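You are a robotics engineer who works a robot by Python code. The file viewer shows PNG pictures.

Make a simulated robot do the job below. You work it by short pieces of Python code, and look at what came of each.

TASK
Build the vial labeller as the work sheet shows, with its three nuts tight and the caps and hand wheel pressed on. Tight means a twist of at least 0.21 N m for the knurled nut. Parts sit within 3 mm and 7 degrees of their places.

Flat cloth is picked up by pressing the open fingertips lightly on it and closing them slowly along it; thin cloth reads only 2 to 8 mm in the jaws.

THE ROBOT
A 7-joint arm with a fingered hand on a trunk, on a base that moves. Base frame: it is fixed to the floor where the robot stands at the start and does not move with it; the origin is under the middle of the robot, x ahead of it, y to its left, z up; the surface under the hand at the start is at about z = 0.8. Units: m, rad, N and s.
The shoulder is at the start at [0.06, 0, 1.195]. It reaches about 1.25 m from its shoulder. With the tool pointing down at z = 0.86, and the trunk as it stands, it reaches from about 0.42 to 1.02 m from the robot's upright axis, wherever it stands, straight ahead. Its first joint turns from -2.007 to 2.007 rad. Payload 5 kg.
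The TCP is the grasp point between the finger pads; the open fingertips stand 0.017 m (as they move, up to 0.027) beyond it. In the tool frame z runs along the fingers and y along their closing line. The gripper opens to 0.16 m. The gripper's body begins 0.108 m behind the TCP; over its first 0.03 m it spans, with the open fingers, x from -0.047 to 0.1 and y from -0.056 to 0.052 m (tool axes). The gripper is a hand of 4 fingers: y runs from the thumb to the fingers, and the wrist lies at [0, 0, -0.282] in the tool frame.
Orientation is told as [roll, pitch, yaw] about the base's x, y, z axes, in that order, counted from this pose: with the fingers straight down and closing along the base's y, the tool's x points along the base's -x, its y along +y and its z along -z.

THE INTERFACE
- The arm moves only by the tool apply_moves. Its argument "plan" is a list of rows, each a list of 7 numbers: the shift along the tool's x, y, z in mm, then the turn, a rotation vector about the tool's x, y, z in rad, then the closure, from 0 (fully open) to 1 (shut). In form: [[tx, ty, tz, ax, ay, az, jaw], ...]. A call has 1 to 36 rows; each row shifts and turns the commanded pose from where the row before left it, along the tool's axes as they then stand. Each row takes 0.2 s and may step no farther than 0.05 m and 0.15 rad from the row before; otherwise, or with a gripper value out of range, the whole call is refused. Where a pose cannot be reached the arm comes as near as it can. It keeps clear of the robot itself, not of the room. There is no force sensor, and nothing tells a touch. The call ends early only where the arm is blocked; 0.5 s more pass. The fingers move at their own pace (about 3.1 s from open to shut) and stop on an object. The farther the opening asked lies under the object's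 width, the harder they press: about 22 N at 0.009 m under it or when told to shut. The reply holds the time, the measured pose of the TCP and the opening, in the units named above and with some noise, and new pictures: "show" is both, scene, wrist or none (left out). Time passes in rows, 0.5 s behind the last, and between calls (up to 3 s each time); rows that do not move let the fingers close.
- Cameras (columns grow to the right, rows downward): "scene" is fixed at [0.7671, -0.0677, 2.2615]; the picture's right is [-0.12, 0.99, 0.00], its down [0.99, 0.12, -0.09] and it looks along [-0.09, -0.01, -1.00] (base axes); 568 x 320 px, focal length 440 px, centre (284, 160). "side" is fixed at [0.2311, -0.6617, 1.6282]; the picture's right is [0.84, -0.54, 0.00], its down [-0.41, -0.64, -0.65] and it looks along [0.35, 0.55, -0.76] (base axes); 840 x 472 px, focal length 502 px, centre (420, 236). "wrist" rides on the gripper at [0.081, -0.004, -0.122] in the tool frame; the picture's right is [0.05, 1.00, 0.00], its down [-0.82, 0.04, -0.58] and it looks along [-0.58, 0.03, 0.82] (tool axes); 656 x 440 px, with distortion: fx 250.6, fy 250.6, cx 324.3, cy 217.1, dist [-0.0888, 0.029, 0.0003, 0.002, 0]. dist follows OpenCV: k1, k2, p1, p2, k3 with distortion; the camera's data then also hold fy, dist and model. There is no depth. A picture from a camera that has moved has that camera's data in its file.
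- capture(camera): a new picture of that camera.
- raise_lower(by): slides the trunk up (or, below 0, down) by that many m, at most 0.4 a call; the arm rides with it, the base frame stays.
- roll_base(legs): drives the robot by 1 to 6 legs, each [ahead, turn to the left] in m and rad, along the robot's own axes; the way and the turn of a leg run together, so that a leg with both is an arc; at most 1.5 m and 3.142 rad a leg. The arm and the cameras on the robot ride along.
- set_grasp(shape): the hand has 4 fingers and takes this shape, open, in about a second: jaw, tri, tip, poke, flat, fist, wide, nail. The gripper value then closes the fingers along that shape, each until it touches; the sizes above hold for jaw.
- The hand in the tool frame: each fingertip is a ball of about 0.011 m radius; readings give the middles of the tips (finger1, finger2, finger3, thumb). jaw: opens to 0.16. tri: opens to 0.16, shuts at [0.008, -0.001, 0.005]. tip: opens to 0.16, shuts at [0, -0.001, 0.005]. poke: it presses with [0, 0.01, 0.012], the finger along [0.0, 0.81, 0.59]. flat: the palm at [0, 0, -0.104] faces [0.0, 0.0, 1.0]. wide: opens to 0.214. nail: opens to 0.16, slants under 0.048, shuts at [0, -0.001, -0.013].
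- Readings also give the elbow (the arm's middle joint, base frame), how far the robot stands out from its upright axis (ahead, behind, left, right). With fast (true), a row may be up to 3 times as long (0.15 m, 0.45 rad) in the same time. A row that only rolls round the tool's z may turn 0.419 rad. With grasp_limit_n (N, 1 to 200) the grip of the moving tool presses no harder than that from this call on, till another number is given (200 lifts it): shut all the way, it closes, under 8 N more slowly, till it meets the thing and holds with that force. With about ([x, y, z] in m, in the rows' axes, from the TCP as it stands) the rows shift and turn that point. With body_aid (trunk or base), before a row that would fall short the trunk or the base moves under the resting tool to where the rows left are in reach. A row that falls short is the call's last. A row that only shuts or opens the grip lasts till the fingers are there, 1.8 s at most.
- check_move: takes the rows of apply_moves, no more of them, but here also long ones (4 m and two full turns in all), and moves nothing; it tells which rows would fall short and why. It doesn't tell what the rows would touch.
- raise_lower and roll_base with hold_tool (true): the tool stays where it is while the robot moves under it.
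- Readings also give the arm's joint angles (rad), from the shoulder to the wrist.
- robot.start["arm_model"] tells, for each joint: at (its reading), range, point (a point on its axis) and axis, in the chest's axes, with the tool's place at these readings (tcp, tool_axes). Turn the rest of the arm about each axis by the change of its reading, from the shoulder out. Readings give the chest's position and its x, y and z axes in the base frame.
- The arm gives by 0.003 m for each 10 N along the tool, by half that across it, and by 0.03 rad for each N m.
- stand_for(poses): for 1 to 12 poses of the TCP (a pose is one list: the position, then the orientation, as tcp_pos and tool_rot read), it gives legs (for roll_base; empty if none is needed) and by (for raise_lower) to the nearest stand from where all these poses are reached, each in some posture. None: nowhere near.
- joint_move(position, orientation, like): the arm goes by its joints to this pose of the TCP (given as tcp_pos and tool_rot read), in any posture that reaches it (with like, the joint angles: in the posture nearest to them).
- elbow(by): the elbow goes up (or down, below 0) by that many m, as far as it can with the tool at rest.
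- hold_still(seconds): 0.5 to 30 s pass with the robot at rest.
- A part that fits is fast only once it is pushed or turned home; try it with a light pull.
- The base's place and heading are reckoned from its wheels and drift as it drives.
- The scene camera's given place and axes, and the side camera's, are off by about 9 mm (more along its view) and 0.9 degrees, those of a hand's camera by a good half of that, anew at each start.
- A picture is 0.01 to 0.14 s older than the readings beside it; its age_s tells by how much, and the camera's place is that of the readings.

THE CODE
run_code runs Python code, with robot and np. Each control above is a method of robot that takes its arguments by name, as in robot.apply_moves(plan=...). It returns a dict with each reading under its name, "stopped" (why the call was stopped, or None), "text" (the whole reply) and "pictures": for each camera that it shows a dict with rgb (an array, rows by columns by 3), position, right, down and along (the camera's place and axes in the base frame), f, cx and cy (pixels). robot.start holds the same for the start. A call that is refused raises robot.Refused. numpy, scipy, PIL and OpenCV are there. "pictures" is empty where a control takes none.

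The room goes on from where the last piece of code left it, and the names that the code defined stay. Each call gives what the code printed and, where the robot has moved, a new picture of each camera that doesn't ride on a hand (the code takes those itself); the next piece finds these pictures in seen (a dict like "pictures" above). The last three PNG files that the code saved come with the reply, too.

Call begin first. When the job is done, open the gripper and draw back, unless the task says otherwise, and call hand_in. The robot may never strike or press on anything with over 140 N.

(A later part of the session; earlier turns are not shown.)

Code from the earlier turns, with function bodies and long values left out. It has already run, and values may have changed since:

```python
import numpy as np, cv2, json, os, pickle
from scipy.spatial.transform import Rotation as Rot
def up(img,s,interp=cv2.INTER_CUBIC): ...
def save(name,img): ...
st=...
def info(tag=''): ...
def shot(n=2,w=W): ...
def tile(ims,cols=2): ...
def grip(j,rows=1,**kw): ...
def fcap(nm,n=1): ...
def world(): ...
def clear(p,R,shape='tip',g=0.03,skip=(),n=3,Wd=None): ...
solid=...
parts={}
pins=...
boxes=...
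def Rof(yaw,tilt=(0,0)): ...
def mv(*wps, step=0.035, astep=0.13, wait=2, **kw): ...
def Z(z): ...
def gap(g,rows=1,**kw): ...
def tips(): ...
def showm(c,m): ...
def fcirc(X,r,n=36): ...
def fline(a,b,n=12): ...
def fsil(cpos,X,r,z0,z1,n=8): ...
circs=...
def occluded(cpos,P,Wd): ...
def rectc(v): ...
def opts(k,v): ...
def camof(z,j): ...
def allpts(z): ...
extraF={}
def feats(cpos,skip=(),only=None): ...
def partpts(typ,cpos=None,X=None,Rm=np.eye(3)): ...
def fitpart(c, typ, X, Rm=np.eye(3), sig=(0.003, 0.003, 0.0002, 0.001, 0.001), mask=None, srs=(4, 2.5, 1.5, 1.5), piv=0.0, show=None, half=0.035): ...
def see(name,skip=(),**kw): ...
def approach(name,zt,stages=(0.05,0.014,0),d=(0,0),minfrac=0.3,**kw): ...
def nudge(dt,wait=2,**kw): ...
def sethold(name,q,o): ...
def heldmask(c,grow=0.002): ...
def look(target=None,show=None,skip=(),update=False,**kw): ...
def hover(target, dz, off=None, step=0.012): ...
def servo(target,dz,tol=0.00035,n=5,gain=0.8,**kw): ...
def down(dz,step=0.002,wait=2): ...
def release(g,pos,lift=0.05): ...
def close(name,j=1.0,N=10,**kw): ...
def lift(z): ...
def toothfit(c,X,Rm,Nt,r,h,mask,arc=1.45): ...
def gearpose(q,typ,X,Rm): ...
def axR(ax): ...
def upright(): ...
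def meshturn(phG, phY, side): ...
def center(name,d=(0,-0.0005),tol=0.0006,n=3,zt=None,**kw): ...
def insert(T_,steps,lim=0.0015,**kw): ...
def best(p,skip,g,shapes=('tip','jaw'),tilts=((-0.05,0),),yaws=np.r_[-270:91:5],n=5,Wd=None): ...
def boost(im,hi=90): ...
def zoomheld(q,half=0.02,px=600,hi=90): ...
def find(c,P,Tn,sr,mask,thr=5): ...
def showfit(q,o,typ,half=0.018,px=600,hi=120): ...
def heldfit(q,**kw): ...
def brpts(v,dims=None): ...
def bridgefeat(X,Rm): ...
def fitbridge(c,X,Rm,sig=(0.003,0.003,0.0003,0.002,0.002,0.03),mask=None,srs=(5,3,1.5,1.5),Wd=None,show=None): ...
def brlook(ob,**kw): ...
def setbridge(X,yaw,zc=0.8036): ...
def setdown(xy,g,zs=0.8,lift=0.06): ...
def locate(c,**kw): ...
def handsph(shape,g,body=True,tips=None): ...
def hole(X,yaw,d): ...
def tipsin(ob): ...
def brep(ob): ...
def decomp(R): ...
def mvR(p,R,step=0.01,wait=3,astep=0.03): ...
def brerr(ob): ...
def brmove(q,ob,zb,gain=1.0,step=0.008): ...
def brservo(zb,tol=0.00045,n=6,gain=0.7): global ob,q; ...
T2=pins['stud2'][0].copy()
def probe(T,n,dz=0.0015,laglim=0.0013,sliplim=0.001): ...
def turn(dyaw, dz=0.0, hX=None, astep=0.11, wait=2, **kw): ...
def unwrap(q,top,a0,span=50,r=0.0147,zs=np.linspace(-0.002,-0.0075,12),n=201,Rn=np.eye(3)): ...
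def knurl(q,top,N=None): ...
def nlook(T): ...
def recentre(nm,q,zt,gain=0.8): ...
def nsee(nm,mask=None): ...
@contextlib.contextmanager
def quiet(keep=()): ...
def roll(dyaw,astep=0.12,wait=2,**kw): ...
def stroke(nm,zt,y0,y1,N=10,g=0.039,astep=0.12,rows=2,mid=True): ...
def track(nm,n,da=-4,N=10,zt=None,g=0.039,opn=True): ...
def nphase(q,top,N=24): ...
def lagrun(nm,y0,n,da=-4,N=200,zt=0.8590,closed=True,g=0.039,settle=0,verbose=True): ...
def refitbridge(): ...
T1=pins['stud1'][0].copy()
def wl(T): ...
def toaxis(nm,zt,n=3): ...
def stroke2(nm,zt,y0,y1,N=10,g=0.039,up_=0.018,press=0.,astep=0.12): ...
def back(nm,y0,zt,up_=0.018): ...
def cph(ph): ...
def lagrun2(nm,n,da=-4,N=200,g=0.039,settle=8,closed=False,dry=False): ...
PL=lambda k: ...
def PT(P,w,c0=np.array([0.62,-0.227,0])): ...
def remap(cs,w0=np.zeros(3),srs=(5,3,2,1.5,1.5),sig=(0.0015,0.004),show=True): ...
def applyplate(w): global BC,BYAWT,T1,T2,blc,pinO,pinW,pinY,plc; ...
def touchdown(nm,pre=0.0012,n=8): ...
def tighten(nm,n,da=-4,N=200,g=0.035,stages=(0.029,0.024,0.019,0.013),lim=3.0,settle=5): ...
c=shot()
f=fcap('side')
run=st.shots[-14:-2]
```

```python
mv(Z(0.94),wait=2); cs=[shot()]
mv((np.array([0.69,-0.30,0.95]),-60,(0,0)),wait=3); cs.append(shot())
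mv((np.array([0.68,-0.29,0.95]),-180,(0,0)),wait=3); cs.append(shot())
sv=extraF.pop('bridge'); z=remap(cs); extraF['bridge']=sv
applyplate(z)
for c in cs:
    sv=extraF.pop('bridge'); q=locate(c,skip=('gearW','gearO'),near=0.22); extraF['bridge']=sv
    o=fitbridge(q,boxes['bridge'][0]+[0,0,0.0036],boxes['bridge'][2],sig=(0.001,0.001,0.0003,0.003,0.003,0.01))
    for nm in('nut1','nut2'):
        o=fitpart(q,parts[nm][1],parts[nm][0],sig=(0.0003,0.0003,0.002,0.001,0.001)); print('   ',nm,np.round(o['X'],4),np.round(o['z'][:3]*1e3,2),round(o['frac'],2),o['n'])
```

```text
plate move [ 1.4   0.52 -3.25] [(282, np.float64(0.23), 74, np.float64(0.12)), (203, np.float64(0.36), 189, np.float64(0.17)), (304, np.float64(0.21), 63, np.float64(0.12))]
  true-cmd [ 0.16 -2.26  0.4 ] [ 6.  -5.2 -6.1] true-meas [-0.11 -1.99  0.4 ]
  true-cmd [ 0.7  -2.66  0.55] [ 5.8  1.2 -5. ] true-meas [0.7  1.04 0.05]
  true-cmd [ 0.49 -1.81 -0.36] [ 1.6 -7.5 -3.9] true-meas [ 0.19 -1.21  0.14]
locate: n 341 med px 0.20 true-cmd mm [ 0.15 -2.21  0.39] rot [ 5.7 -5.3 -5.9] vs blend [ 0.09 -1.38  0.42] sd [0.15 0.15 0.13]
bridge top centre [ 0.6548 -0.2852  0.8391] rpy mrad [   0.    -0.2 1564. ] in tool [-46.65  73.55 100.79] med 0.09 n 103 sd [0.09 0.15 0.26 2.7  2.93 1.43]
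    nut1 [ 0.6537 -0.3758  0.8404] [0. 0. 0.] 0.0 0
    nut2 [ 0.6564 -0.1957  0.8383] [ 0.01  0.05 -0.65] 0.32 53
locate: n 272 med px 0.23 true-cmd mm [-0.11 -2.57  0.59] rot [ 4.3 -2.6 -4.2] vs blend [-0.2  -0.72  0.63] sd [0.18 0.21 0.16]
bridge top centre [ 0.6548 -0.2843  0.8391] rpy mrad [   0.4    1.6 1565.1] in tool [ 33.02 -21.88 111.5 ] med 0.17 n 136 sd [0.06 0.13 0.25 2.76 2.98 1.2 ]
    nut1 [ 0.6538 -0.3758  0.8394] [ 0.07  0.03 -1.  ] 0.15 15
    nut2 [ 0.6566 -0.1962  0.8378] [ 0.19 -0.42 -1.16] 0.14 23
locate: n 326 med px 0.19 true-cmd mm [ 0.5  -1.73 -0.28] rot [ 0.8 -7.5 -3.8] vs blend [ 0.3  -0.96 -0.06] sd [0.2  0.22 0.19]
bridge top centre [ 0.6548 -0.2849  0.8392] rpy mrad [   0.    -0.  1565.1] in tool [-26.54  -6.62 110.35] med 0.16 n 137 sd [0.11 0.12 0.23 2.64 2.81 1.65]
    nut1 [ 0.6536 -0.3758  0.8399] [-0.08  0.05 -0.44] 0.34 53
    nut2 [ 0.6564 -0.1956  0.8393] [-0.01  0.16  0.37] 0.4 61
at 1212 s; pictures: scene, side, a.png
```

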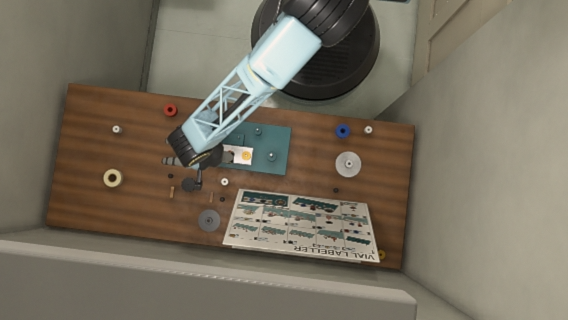

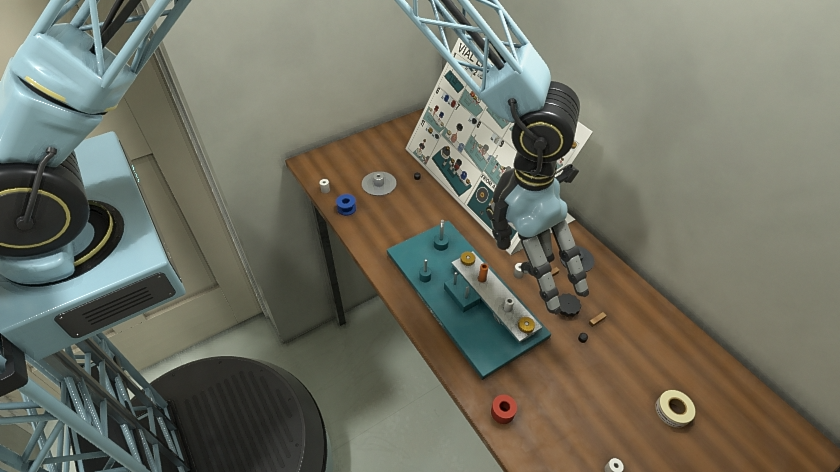

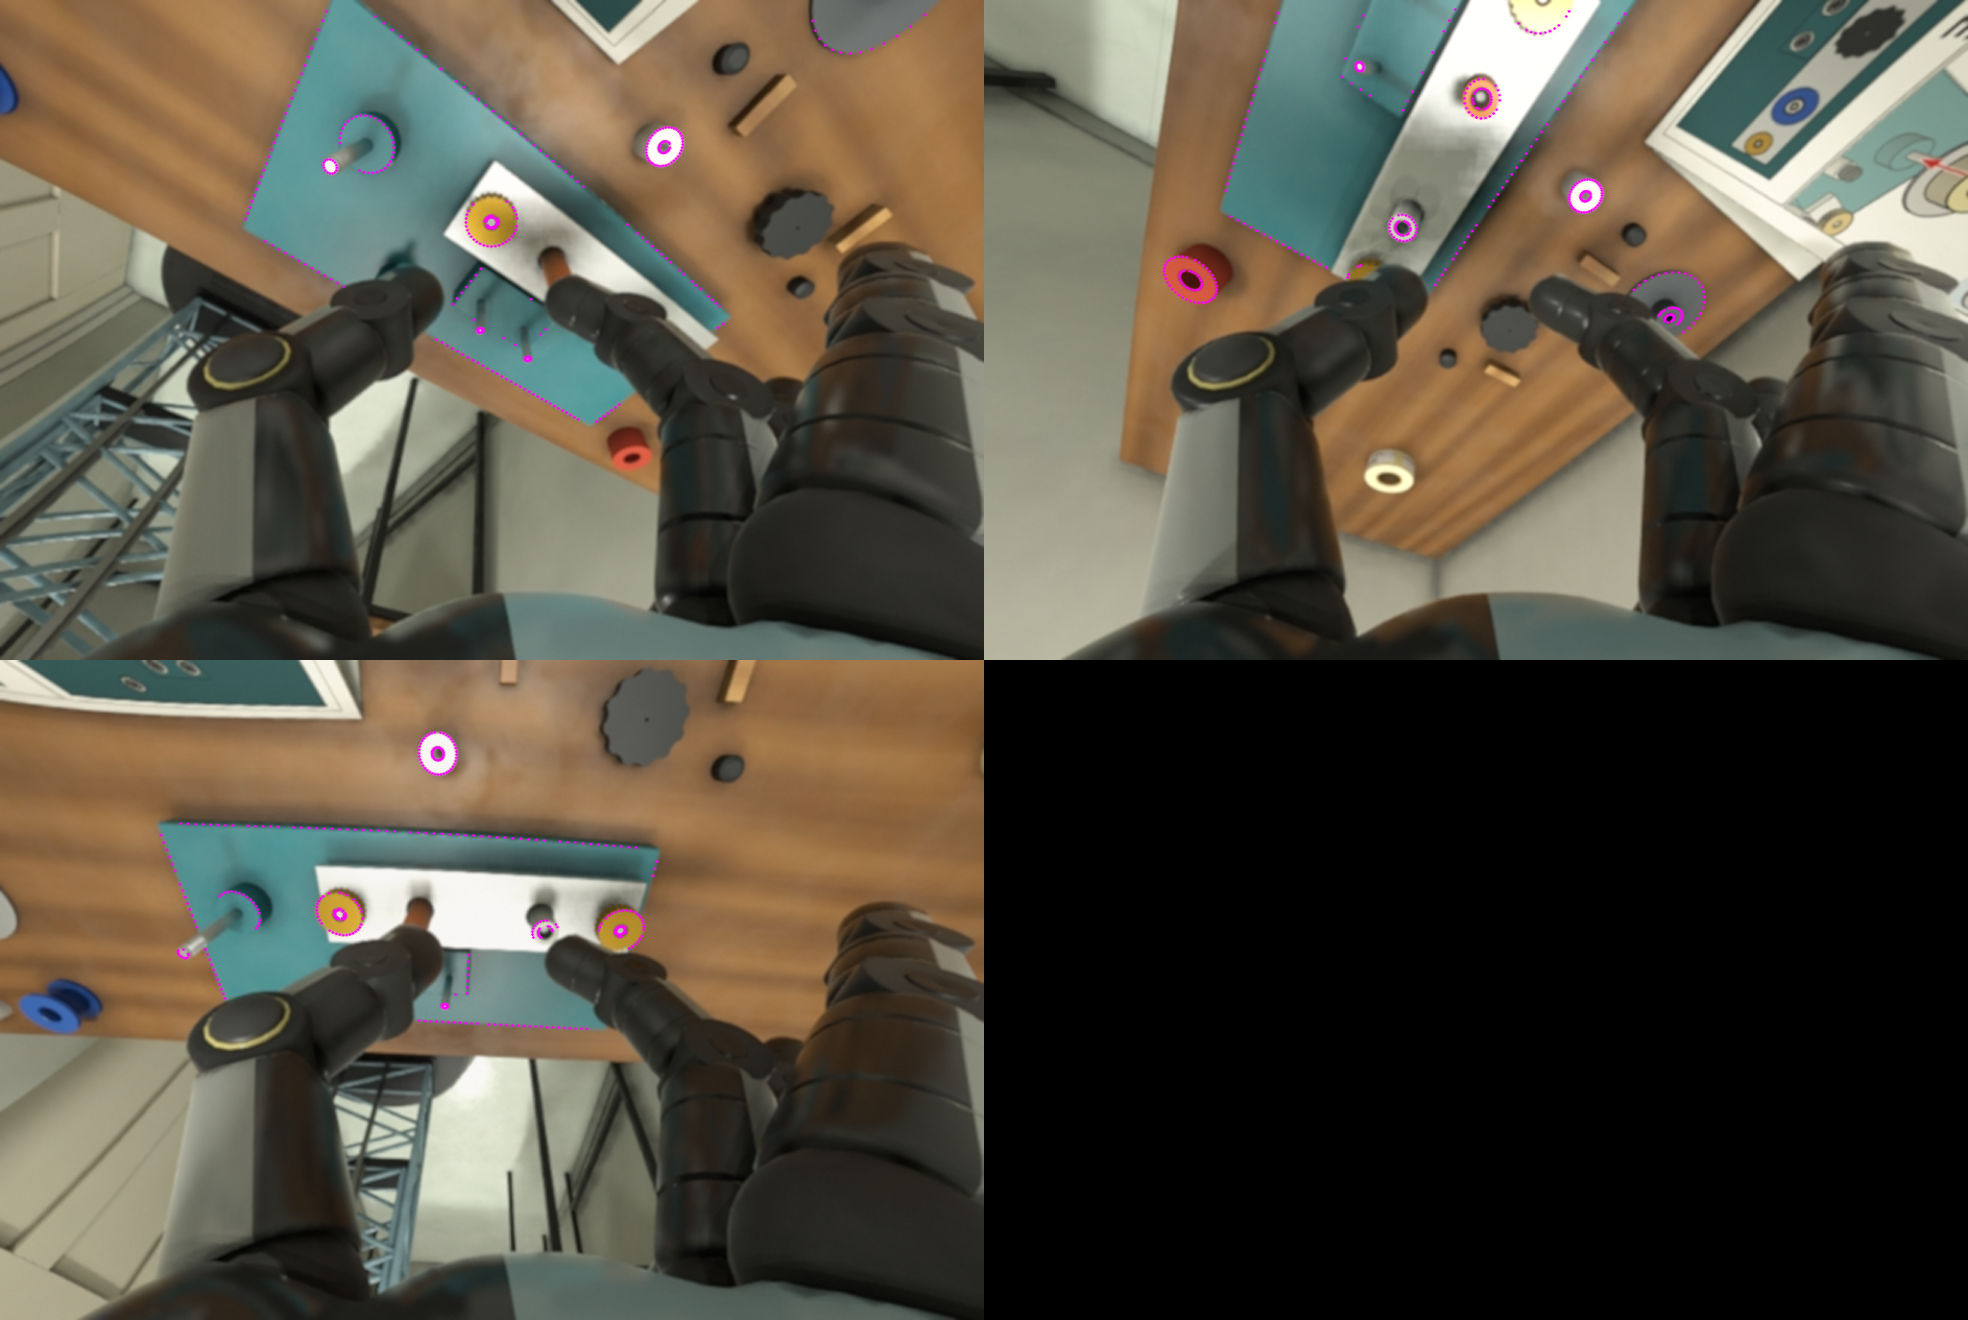

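```python
setbridge(np.array([0.6548,-0.2848]),1.5648,zc=0.8356)
LOG=[]
def tighten(nm,n,da=-4,N=10,g=0.036,lim=2.5,still=2,pr=True):
    L=[]; LOG.append(L)
    def rec():
        q,o=nsee(nm); d=(q['P']-st.p); ax=q['R'].T@(np.r_[parts[nm][0][:2],q['P'][2]-0.005]-q['P'])*1e3
        L.append((np.degrees(st.yaw),Rot.from_matrix(q['R']@st.R.T).as_rotvec()[2]*1e3,cph(o['ph']),ax[0],ax[1],(st.R.T@d*1e3)[2],st.r['finger_gap']*1e3,q['P'][2],tips()[0][1])); return q
    with quiet(('!!',)):
        q=rec()
        if N:
            grip(1.0,3,grasp_limit_n=N); q=rec()
            for i in range(still): grip(1.0,3); q=rec()
        k=len(L)
        for i in range(n):
            roll(da,wait=2); q=rec()
            if N and (st.r['finger_gap']<0.015 or abs(L[-1][3])>lim or L[k-1][5]-L[-1][5]>3): print('!! stop early'); break
        gap(g,1); q=rec()
    L=np.array(L); ph=np.unwrap(L[:,2],period=15)-L[0,2]; r_=lambda a,d=1:str(np.round(a[:k],d).tolist())+' | '+str(np.round(a[k:],d).tolist())
    if pr: print('yaw',L[0,0].round(),L[-1,0].round(),'ph0 %.1f'%L[0,2],'z %.4f'%L[k-1,7],'rz',r_(L[:,1])); print('   nut',r_(ph)); print('   ax x',r_(L[:,3])); print('   gap',r_(L[:,6]),'spare',L[k-1,8])
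    return L,ph,q
mv((np.r_[T1[:2],0.93],-119),wait=2); gap(0.036,1)
with quiet(): mv((Z(0.875),None,None,0.015),wait=2); q,o=toaxis('nut2',0.8596,4)
print(o['X'],q['P'])
L,ph,q=tighten('nut2',6,N=6)
```

```text
[ 0.6562 -0.1957  0.8391] [ 0.6574 -0.1968  0.8595]
yaw -119.0 -143.0 ph0 12.8 z 0.8593 rz [-3.4, -3.7, -3.2, -3.2] | [1.3, 0.4, -0.2, 0.3, -2.1, -5.3, -6.5]
   nut [0.0, -0.0, 0.6, 0.4] | [1.1, 0.4, 0.3, 0.1, 0.3, 0.4, -0.1]
   ax x [0.4, 0.2, 0.2, 0.2] | [0.2, 0.1, -0.5, -0.9, -1.6, -0.8, -0.3]
   gap [34.6, 23.8, 23.8, 23.8] | [24.0, 24.1, 24.6, 24.5, 24.7, 24.5, 35.3] spare 94.5
at 1226 s; pictures: scene, side
```

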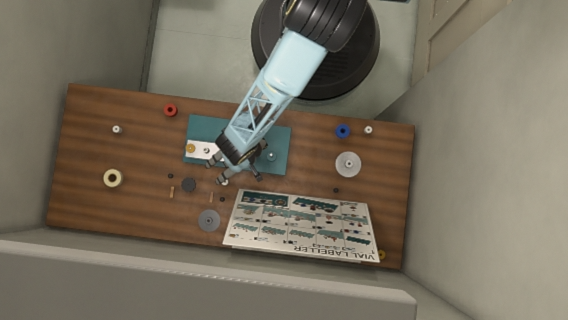

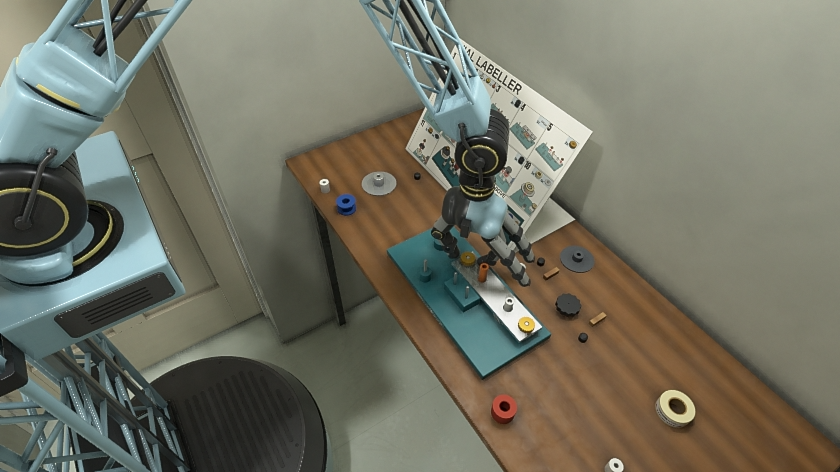

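```python
for N in (0,10,14):
    with quiet(): q,o=back('nut2',-119,0.8596,up_=0)
    print('N',N); L,ph,q=tighten('nut2',6,N=N)
```

```text
N 0
yaw -119.0 -143.0 ph0 12.7 z 0.8604 rz [-0.5] | [0.2, -0.8, -0.4, -7.2, -4.2, -4.0, -2.8]
   nut [0.0] | [0.1, 0.3, 0.1, -0.0, 0.2, 0.0, 0.2]
   ax x [-0.1] | [-0.1, -0.5, -0.5, -0.2, -0.6, -0.8, -0.8]
   gap [35.3] | [35.3, 35.3, 35.3, 35.3, 35.3, 35.3, 35.3] spare 125.7
N 10
yaw -119.0 -143.0 ph0 12.6 z 0.8594 rz [-0.4, -6.0, -5.9, -6.0] | [3.1, -3.8, -1.5, 2.0, 7.2, 5.5, 1.8]
   nut [0.0, 0.9, 0.7, 0.8] | [0.6, 0.4, 0.5, 0.5, 0.3, 0.6, 0.1]
   ax x [0.1, 0.2, 0.2, 0.2] | [0.3, -0.6, -0.4, -0.5, -1.8, -2.5, -0.3]
   gap [35.3, 23.9, 23.9, 23.9] | [23.4, 23.1, 23.1, 23.1, 22.9, 22.7, 35.0] spare 100.2
N 14
!! stop early
yaw -119.0 -143.0 ph0 12.2 z 0.8596 rz [3.7, -1.9, -1.9, -2.0] | [2.9, 2.6, 5.8, 3.6, 2.9, 4.8, 0.2]
   nut [0.0, 1.0, 1.6, 1.4] | [1.1, 0.6, 0.3, 0.7, 0.4, 1.1, 0.4]
   ax x [-0.4, -0.2, -0.2, -0.2] | [-0.2, -0.5, -0.5, -0.7, -2.1, -2.9, -0.5]
   gap [35.0, 23.1, 23.1, 23.1] | [22.9, 22.5, 22.5, 22.5, 22.5, 22.3, 37.6] spare 101.5
at 1253 s; pictures: scene, side
```

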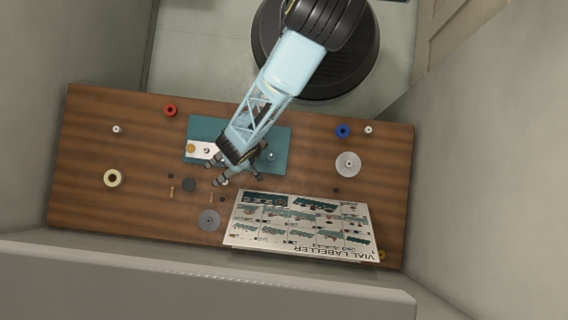

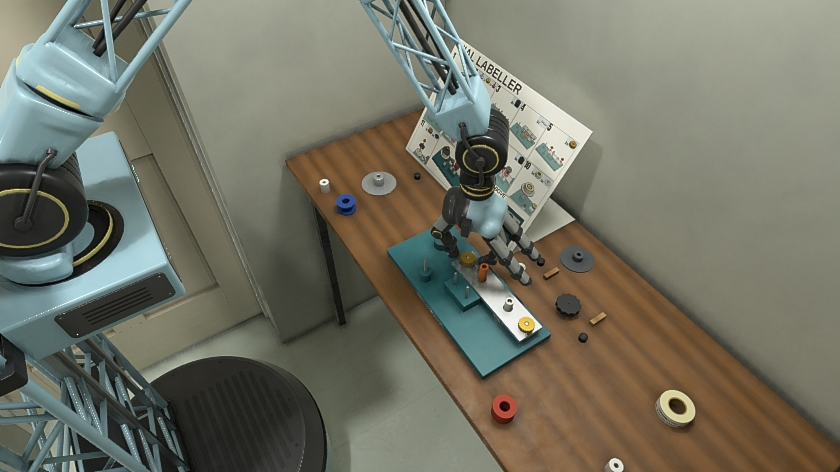

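```python
for N in (18,22,22):
    with quiet(): q,o=back('nut2',-117,0.8590,up_=0)
    print('N',N); L,ph,q=tighten('nut2',6,N=N,lim=2.2)
```

```text
N 18
yaw -117.0 -141.0 ph0 12.6 z 0.8586 rz [-5.6, -7.6, -7.0, -7.2] | [1.3, 2.3, 7.2, 4.1, 9.4, 1.5, -6.2]
   nut [0.0, 0.6, 0.6, 0.2] | [0.3, 0.3, 0.5, 0.1, -0.3, -0.0, -0.0]
   ax x [0.3, 0.3, 0.3, 0.3] | [0.3, 0.2, 0.0, -0.0, -0.2, -1.6, -0.1]
   gap [37.4, 24.6, 24.5, 24.5] | [24.4, 24.4, 24.4, 24.4, 24.3, 24.3, 36.5] spare 93.6
N 22
!! stop early
yaw -117.0 -137.0 ph0 12.4 z 0.8583 rz [1.8, -2.7, -2.3, -2.2] | [1.9, 3.8, 4.0, 8.5, 4.5, 1.1]
   nut [0.0, 2.3, 2.7, 2.7] | [2.6, 3.0, 2.7, 2.5, 2.6, 2.8]
   ax x [0.2, 0.2, 0.3, 0.2] | [0.1, 0.5, 0.3, 0.3, 2.6, -0.2]
   gap [36.8, 17.6, 17.6, 17.6] | [17.4, 17.4, 17.1, 17.1, 17.2, 37.8] spare 95.9
N 22
!! stop early
yaw -117.0 -137.0 ph0 0.2 z 0.8582 rz [1.6, -2.7, -2.9, -2.9] | [-0.1, 6.8, 8.1, 9.5, -1.0, -3.5]
   nut [0.0, 1.0, 1.0, 1.4] | [1.5, 1.0, 0.8, 0.5, 1.2, 1.3]
   ax x [0.4, 0.3, 0.3, 0.3] | [0.4, 0.2, 0.1, -0.2, 2.4, -0.4]
   gap [37.2, 19.6, 19.6, 19.6] | [19.6, 19.5, 19.6, 19.1, 19.0, 36.3] spare 94.5
at 1284 s; pictures: scene, side
```

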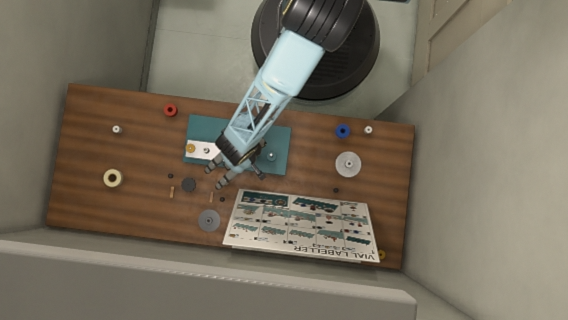

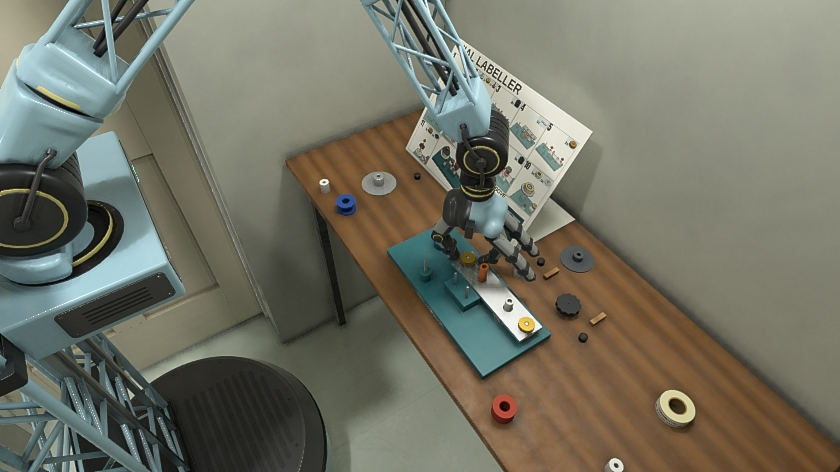

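```python
mv((st.p+[0,0,0.012],None,None,0.006),Z(0.93),(np.r_[T2[:2],0.93],-75),wait=2)
parts['nut1']=(np.r_[T2[:2],0.8392],'nut'); parts['nut2']=(np.r_[T1[:2],0.8392],'nut')
with quiet(): mv((Z(0.875),None,None,0.015),wait=2); q,o=toaxis('nut1',0.8594,4)
for N in (0,20):
    with quiet(): q,o=back('nut1',-75,0.8592,up_=0)
    print('N',N); L,ph,q=tighten('nut1',7,N=N,lim=2.2)
```

```text
N 0
yaw -75.0 -103.0 ph0 3.9 z 0.8594 rz [-6.8] | [-5.7, -3.6, -3.8, -2.4, -1.3, -0.6, -5.6, -4.1]
   nut [0.0] | [-0.1, -0.1, -0.0, -0.2, -0.1, 0.1, 0.0, 0.0]
   ax x [-0.1] | [-0.5, 0.0, -0.1, -0.8, -0.8, -0.3, -0.7, -0.6]
   gap [36.2] | [36.2, 36.2, 36.2, 36.2, 36.2, 36.2, 36.2, 36.2] spare 123.2
N 20
!! stop early
yaw -75.0 -91.0 ph0 3.8 z 0.8595 rz [0.3, -4.4, -4.5, -4.7] | [0.3, 2.5, -0.5, -1.7, -3.8]
   nut [0.0, -0.6, -0.4, -0.6] | [-1.0, -1.5, -1.5, 0.1, -0.4]
   ax x [-0.3, -0.4, -0.4, -0.4] | [-0.2, -0.1, 0.2, 2.2, 0.6]
   gap [36.2, 23.6, 23.6, 23.6] | [23.5, 23.6, 23.4, 23.3, 37.7] spare 103.8
at 1305 s; pictures: scene, side
```

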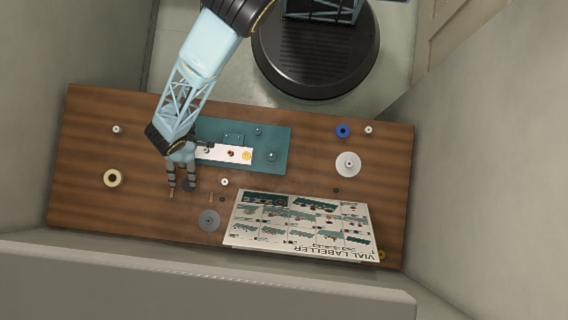

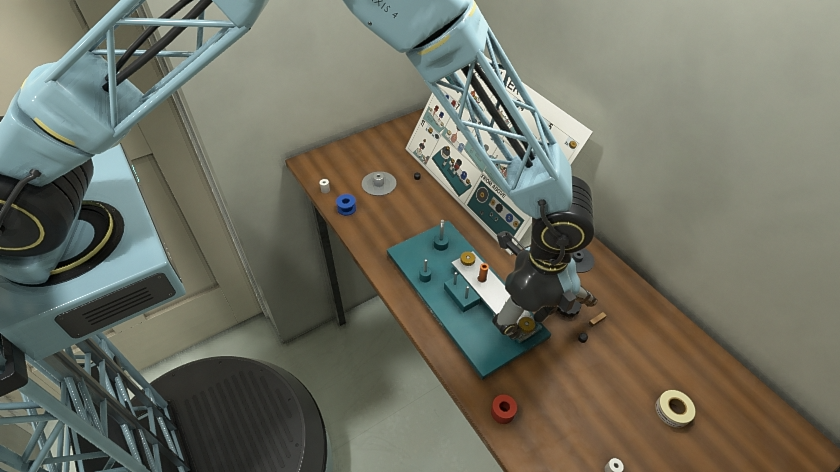

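```python
for y0,N in ((-45,22),(-75,22),(-105,22)):
    with quiet(): q,o=back('nut1',y0,0.8587,up_=0)
    print('N',N); L,ph,q=tighten('nut1',8,N=N,lim=2.4)
```

```text
N 22
yaw -45.0 -77.0 ph0 2.9 z 0.8584 rz [-5.6, -4.2, -4.3, -4.2] | [3.5, 8.7, 7.4, 7.4, 0.5, 2.2, 1.4, 0.3, -5.2]
   nut [0.0, -0.9, -1.0, -1.4] | [-0.6, -1.7, -1.2, -0.7, -1.0, -1.4, 0.0, -0.7, 0.4]
   ax x [-0.1, 0.3, 0.3, 0.3] | [0.3, -0.0, 0.1, -1.2, -2.0, -2.0, -1.1, -0.5, -0.7]
   gap [37.7, 25.3, 25.3, 25.3] | [25.3, 25.3, 25.3, 25.3, 24.9, 24.9, 25.2, 25.3, 36.2] spare 94.7
N 22
!! stop early
yaw -75.0 -91.0 ph0 3.3 z 0.8584 rz [-6.7, -5.6, -5.5, -5.7] | [-0.5, 7.2, 7.7, -1.6, -7.2]
   nut [0.0, -1.1, -1.4, -1.2] | [-1.1, -1.9, -1.5, -0.3, -0.3]
   ax x [0.6, 0.0, 0.0, 0.0] | [0.1, 0.1, 0.6, 2.6, 0.1]
   gap [36.7, 21.4, 21.4, 21.4] | [21.5, 21.4, 21.1, 20.8, 36.3] spare 97.2
N 22
!! stop early
yaw -105.0 -121.0 ph0 3.1 z 0.8587 rz [-4.6, -2.7, -2.8, -2.5] | [6.6, 7.5, 10.0, 5.9, -2.0]
   nut [0.0, -0.1, -0.0, 0.1] | [-0.6, -1.6, -1.8, -1.0, -0.4]
   ax x [-0.8, -0.5, -0.6, -0.5] | [-0.3, -0.3, -1.0, -3.1, -0.6]
   gap [36.2, 23.2, 23.2, 23.2] | [23.2, 23.2, 23.2, 23.0, 36.4] spare 95.1
at 1338 s; pictures: scene, side
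```

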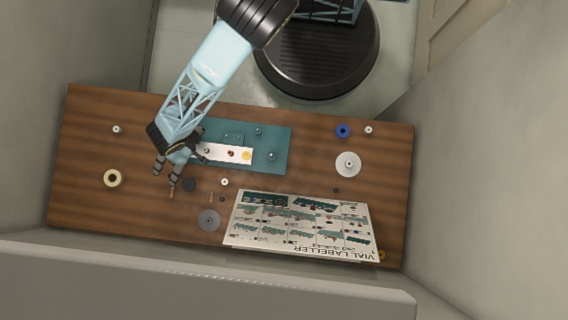

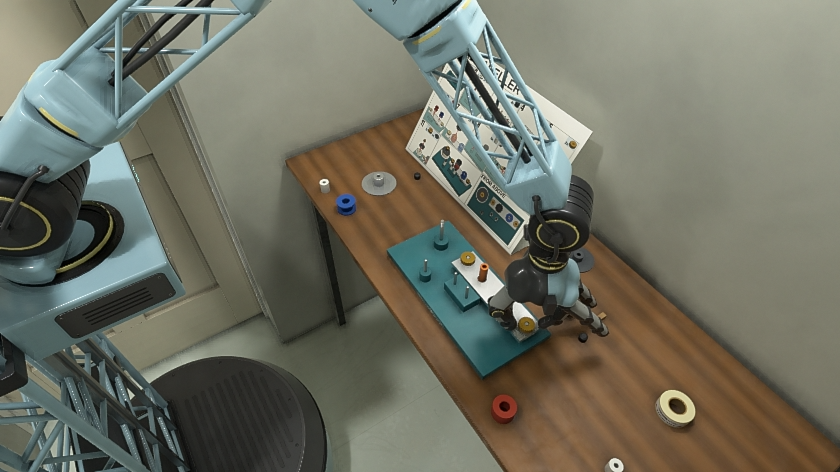

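```python
mv((st.p+[0,0,0.012],None,None,0.006),Z(0.95),wait=3); cs=[shot()]
mv((np.array([0.66,-0.33,0.94]),-180,(0,0)),wait=3); cs.append(shot())
mv((np.array([0.62,-0.36,0.94]),-235,(0,0)),wait=3); cs.append(shot())
parts['nut1']=(np.r_[T2[:2],0.8392],'nut')
z=remap(cs,show=False)
for c in cs:
    q=locate(c,skip=('gearW','gearO'),near=0.22)
    for nm in('gearW','gearO'):
        o=fitpart(q,parts[nm][1],parts[nm][0],sig=(0.001,0.001,0.0003,0.001,0.001)); print('   ',nm,np.round(o['X'],4),np.round(o['z'][:3]*1e3,2),round(o['frac'],2),o['n'])
print(circs['red'],circs['blue'],circs['gearO'],circs['gearW'])
best(np.r_[parts['red'][0][:2],0.8235],('red',),0.054,n=6)
best(np.r_[parts['gearO'][0][:2],0.8630],('gearO',),0.050,n=10)
```

```text
plate move [ 0.18  0.36 -0.34] [(273, np.float64(0.27), 70, np.float64(0.12)), (465, np.float64(0.2), 62, np.float64(0.13)), (335, np.float64(0.28), 145, np.float64(0.19))]
  true-cmd [-0.63 -2.27  0.84] [ 1.1 -7.4 -1.3] true-meas [ 0.13 -0.18  1.74]
  true-cmd [ 0.37 -1.33  0.86] [-3.1  0.9 -5.9] true-meas [ 0.17 -0.63 -1.14]
  true-cmd [ 0.35 -1.7   0.46] [-0.4 -9.4 -3.2] true-meas [ 0.95 -0.1  -1.04]
locate: n 287 med px 0.27 true-cmd mm [-0.98 -2.72  0.65] rot [ 1.5 -8.1 -1.8] vs blend [-0.2  -1.29  1.26] sd [0.2  0.23 0.26]
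    gearW [ 0.6545 -0.3256  0.8181] [-0.23 -0.19  0.07] 0.37 68
    gearO [ 0.6561 -0.2455  0.818 ] [0. 0. 0.] 0.0 0
locate: n 467 med px 0.17 true-cmd mm [-0.05 -1.65  1.1 ] rot [-3.3 -2.4 -5.1] vs blend [ 0.05 -0.76  0.13] sd [0.18 0.17 0.17]
    gearW [ 0.6544 -0.3256  0.8181] [-0.29 -0.14  0.08] 0.35 72
    gearO [ 0.6552 -0.2458  0.8181] [-0.87 -0.26  0.06] 0.51 83
locate: n 436 med px 0.22 true-cmd mm [-0.2  -2.1   0.29] rot [  1.6 -11.7  -4. ] vs blend [ 0.26 -0.96 -0.31] sd [0.16 0.14 0.14]
    gearW [ 0.6541 -0.3256  0.818 ] [-0.61 -0.15 -0.03] 0.31 56
    gearO [ 0.6586 -0.2447  0.8181] [2.55 0.8  0.07] 0.02 5
[(0.0201, 0.025), (0.0085, 0.025)] [(0.0221, 0.0262), (0.00855, 0.0262)] [(0.00797, 0.0619), (0.0042, 0.0619), (0.024, 0.0105)] [(0.00797, 0.0458), (0.0044, 0.0458), (0.0243, 0.0105)]
tip [(-270, (-0.05, 0), [(5.5, 'table'), (50.9, 'plate')]), (-265, (-0.05, 0), [(5.5, 'table'), (47.2, 'plate')]), (-260, (-0.05, 0), [(5.5, 'table'), (43.5, 'plate')]), (-255, (-0.05, 0), [(5.5, 'table'), (39.9, 'plate')]), (-250, (-0.05, 0), [(5.5, 'table'), (36.4, 'plate')]), (-245, (-0.05, 0), [(5.5, 'table'), (33.0, 'plate')])]
jaw [(-270, (-0.05, 0), [(5.5, 'table'), (24.4, 'plate')]), (-265, (-0.05, 0), [(5.5, 'table'), (25.8, 'plate')]), (-260, (-0.05, 0), [(5.5, 'table'), (27.5, 'plate')]), (-255, (-0.05, 0), [(5.5, 'table'), (29.4, 'plate')]), (-250, (-0.05, 0), [(5.5, 'table'), (31.6, 'plate')]), (-245, (-0.05, 0), [(5.5, 'table'), (33.0, 'plate')])]
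tip [(-230, (-0.05, 0), [(6.1, 'bridge'), (6.1, 'pinC')]), (-225, (-0.05, 0), [(5.9, 'bridge'), (8.3, 'nut2.0')]), (-135, (-0.05, 0), [(5.9, 'bridge'), (7.3, 'block')]), (-45, (-0.05, 0), [(5.9, 'bridge'), (7.5, 'block')]), (-40, (-0.05, 0), [(5.9, 'bridge'), (6.6, 'nut2.0')]), (45, (-0.05, 0), [(5.9, 'bridge'), (9.1, 'pinB')]), (-140, (-0.05, 0), [(5.6, 'nut2.0'), (5.9, 'bridge')]), (-220, (-0.05, 0), [(5.1, 'nut2.0'), (5.9, 'bridge')]), (-50, (-0.05, 0), [(5.1, 'pinC'), (5.9, 'bridge')]), (50, (-0.05, 0), [(5.1, 'pinB'), (6.1, 'bridge')])]
jaw [(-135, (-0.05, 0), [(5.9, 'bridge'), (7.3, 'block')]), (-140, (-0.05, 0), [(5.6, 'nut2.0'), (5.9, 'bridge')]), (-130, (-0.05, 0), [(4.1, 'pinB'), (5.9, 'bridge')]), (-145, (-0.05, 0), [(2.4, 'nut2.0'), (5.9, 'bridge')]), (-235, (-0.05, 0), [(0.9, 'pinC'), (2.8, 'pinB')]), (-125, (-0.05, 0), [(0.7, 'pinB'), (6.1, 'bridge')]), (-150, (-0.05, 0), [(-0.7, 'nut2.0'), (5.9, 'bridge')]), (-240, (-0.05, 0), [(-1.3, 'pinC'), (-0.6, 'pinB')]), (-100, (-0.05, 0), [(-2.1, 'pinB'), (-1.3, 'nut2.0')]), (-120, (-0.05, 0), [(-2.2, 'pinB'), (6.0, 'nut2.0')])]
at 1344 s; pictures: scene, side
```

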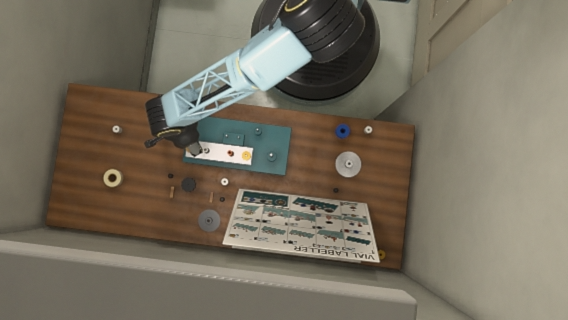

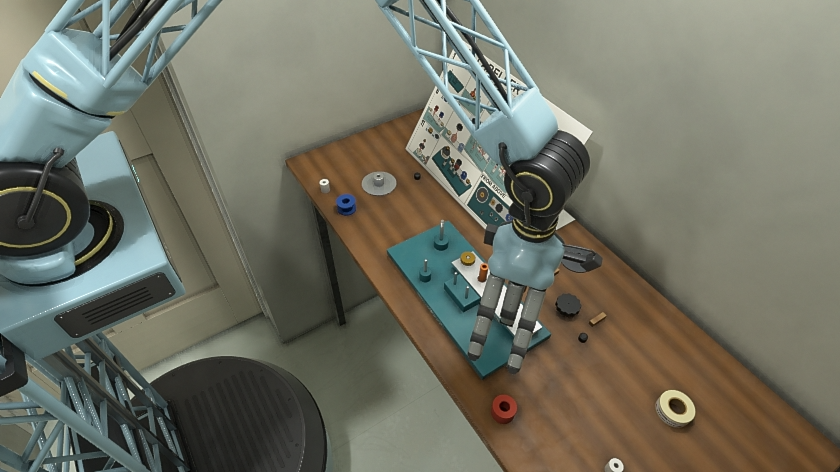

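```python
applyplate(z)
parts['gearW']=(np.array([0.65455,-0.3253,0.818]),'gearW'); parts['gearO']=(np.array([0.6555,-0.2454,0.818]),'gearO')
rp=parts['red'][0]; print(clear(np.r_[rp[:2],0.8235],Rof(np.radians(-227),(-0.04,0)),'tip',0.054,('red',),3))
gap(0.054,1); mv((np.r_[rp[:2],0.93],-227,(-0.04,0)),wait=2)
q,o=approach('red',0.8240,stages=(0.055,0.022,0))
q,o=center('red',zt=0.8235)
```

```text
[(5.9, 'table'), (22.7, 'plate'), (48.6, 'bridge')]
locate: n 98 med px 0.18 true-cmd mm [ 0.39 -0.13 -2.32] rot [ 0.4 -1.2 -2.7] vs blend [ 0.26  0.01 -0.56] sd [0.31 0.38 0.47]
red seen at [ 0.5333 -0.4651  0.8   ] moved mm [-0.19  0.46] med 0.13 n 114/121 frac 0.94
  part in tool frame mm [-0.87 -2.95 76.59]
locate: n 95 med px 0.22 true-cmd mm [ 0.37 -0.26 -1.75] rot [ 0.2 -0.8 -1.9] vs blend [-0.16 -0.03 -0.68] sd [0.28 0.33 0.42]
red seen at [ 0.5332 -0.4652  0.8001] moved mm [-0.25  0.33] med 0.16 n 107/121 frac 0.85
  part in tool frame mm [-0.03 -1.8  46.46]
locate: n 49 med px 0.11 true-cmd mm [ 0.01 -0.25 -1.81] rot [-1.  -1.3 -2.2] vs blend [ 0.15  0.07 -0.46] sd [0.29 0.38 0.42]
red seen at [ 0.5334 -0.4649  0.8   ] moved mm [-0.04  0.66] med 0.21 n 112/132 frac 0.77
  part in tool frame mm [ 0.1  -1.58 23.87]
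locate: n 49 med px 0.15 true-cmd mm [ 0.06 -0.22 -1.85] rot [-1.  -1.3 -2. ] vs blend [ 0.2   0.09 -0.49] sd [0.29 0.38 0.42]
red seen at [ 0.5335 -0.4648  0.8   ] moved mm [0.05 0.02] med 0.21 n 110/132 frac 0.74
  part off the pinch (tool mm) [ 0.15 -0.34  0.39] tcp z 0.8239
at 1351 s; pictures: scene, side, a.png, b.png
```

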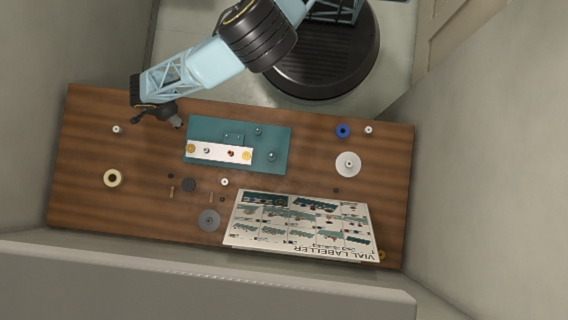

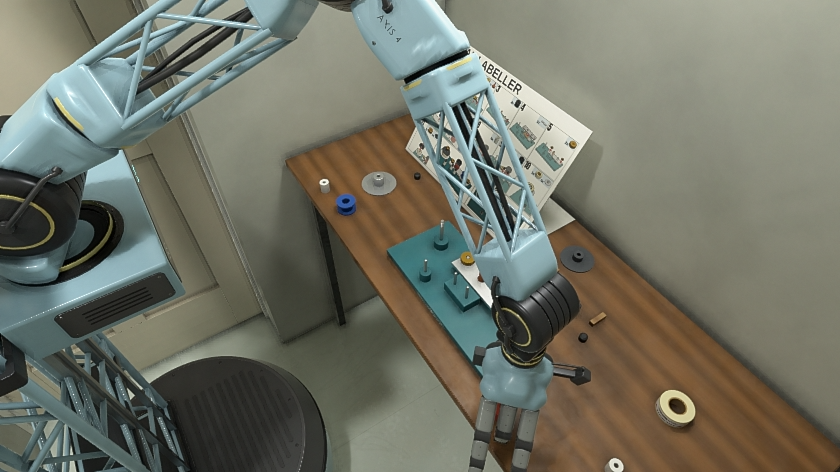

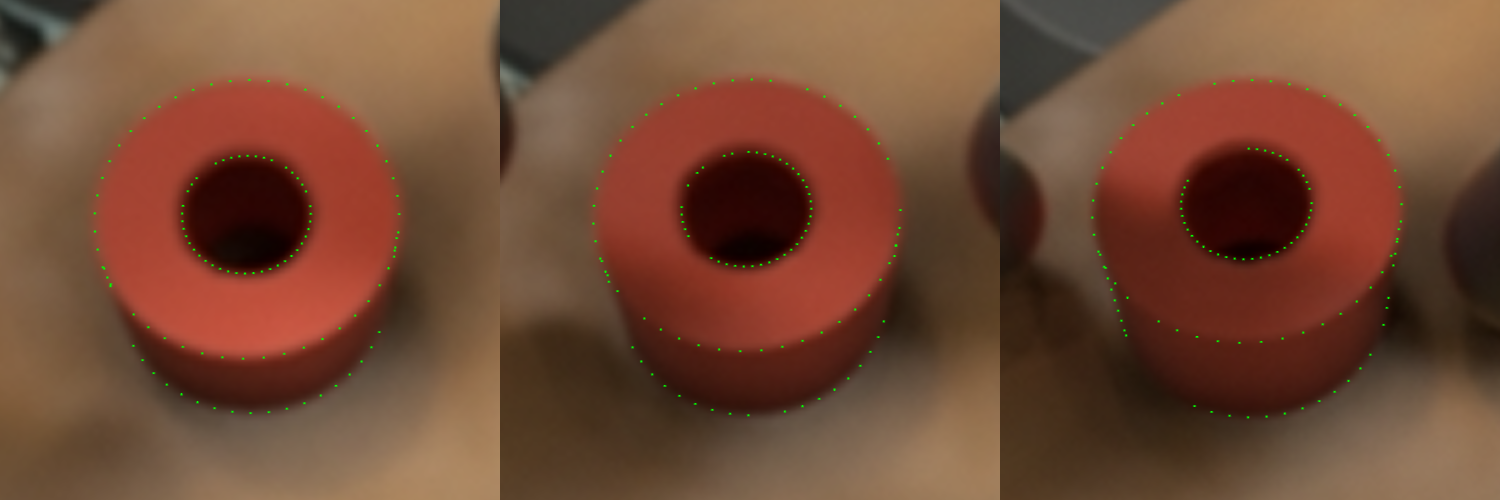

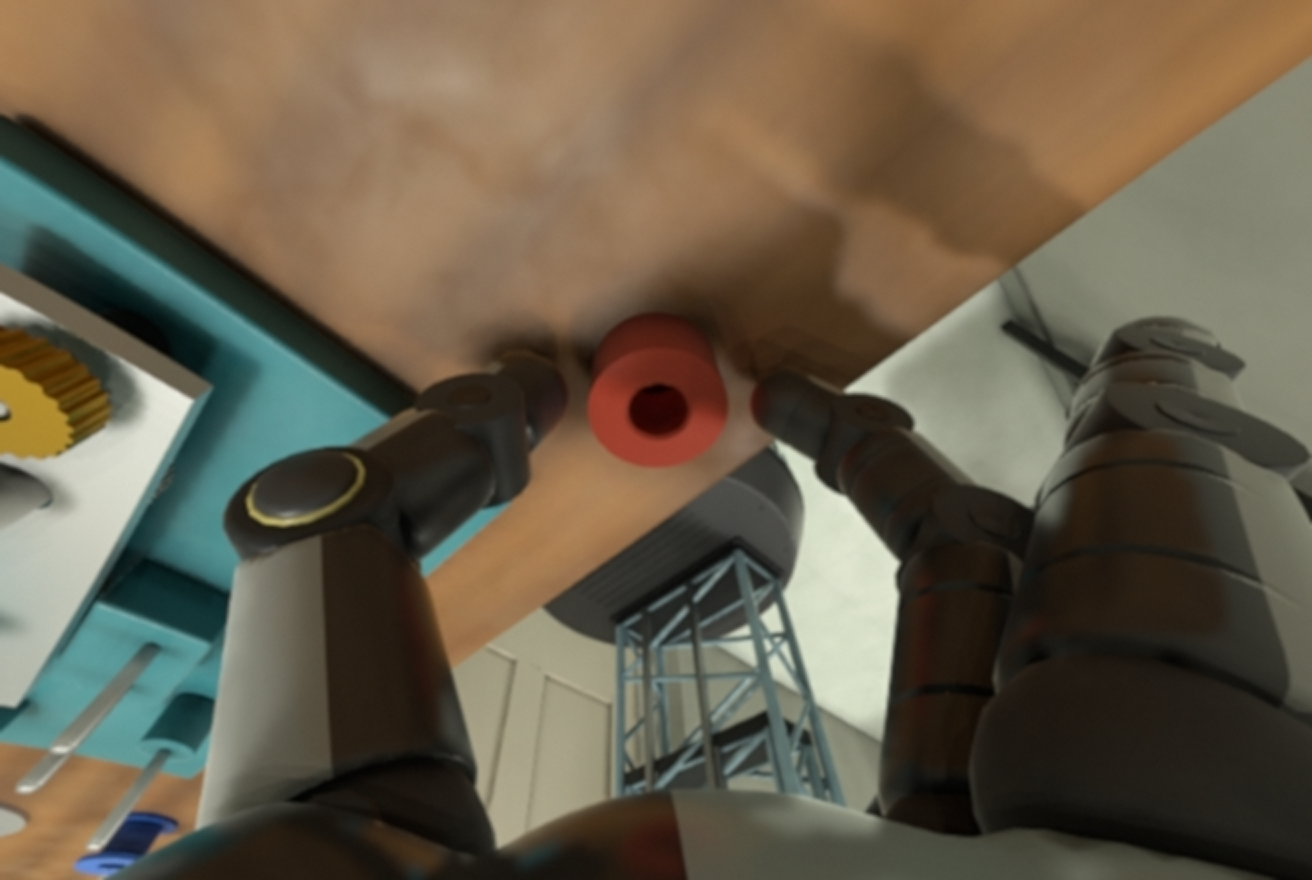

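```python
q,o=close('red',1.0,10)
q,o=lift(0.94); st.hX=o['tX']; st.hR=o['tR']; print(upright())
TO=parts['gearO'][0]+[0,0,0.0619]
mv((np.r_[TO[:2],0.945],-227,upright()),wait=3)
q,o=look(TO,update=True)
def shafttop(q,nm):
    circs['_s']=circs[nm][:2]; solid['_s']=[solid[nm][1]]
    o=fitpart(q,'_s',parts[nm][0],sig=(0.001,0.001,0.0002,0.001,0.001),mask=heldmask(q),piv=0.0); print(nm,'top at',np.round(o['X'],4),np.round(o['z'][:3]*1e3,2),'n',o['n'],'/',o['N'],'med %.2f'%o['med']); return o
o2=shafttop(q,'gearO'); o3=shafttop(q,'gearW'); save('a.png',tile([o['img'],o2['img'],o3['img']],3)); save('b.png',up(q['rgb'],2))
```

```text
gap 0.0356 [[29.5, 104.0, 0.3], [0.1, 26.9, 5.6], [-30.3, 105.5, 0.1], [0.1, -31.2, 3.7]]
locate: n 49 med px 0.13 true-cmd mm [ 0.06 -0.09 -1.94] rot [-0.9 -1.1 -2.3] vs blend [ 0.19  0.19 -0.52] sd [0.29 0.38 0.42]
red seen at [ 0.5334 -0.4645  0.8001] moved mm [0.01 0.34] med 0.21 n 89/132 frac 0.64
  part in tool [-0.05 -1.68 23.64]
gap 0.0356 [[30.5, 95.0, 5.1], [0.1, 26.9, 5.6], [-30.3, 97.0, 3.5], [0.1, -31.2, 3.7]]
locate: n 103 med px 0.19 true-cmd mm [-0.78 -0.74 -0.29] rot [-0.6 -2.2 -3.6] vs blend [-0.08 -0.24 -0.3 ] sd [0.4  0.47 0.62]
held: bottom in tool mm [-0.12 -1.7  23.12] axis(world) [ 0.005 -0.014] sd [0.13 0.11 0.27 6.74 6.49] med 0.24 frac 0.68
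[-0.0443  0.0158]
locate: n 385 med px 0.24 true-cmd mm [0.1  0.06 1.07] rot [-1.  -2.6 -3.5] vs blend [0.33 0.4  0.13] sd [0.17 0.21 0.17]
held: bottom in tool mm [ 0.06 -1.78 23.28] axis(world) [-0.004  0.002] sd [0.13 0.11 0.25 7.25 6.82] med 0.19 frac 0.64
  >> bottom - target mm [ 1.    0.23 42.84]
gearO top at [ 0.6555 -0.2454  0.818 ] [0. 0. 0.] n 0 / 72 med 9.00
gearW top at [ 0.6545 -0.3254  0.818 ] [-0.05 -0.07  0.02] n 56 / 72 med 0.19
at 1358 s; pictures: scene, side, a.png, b.png
```

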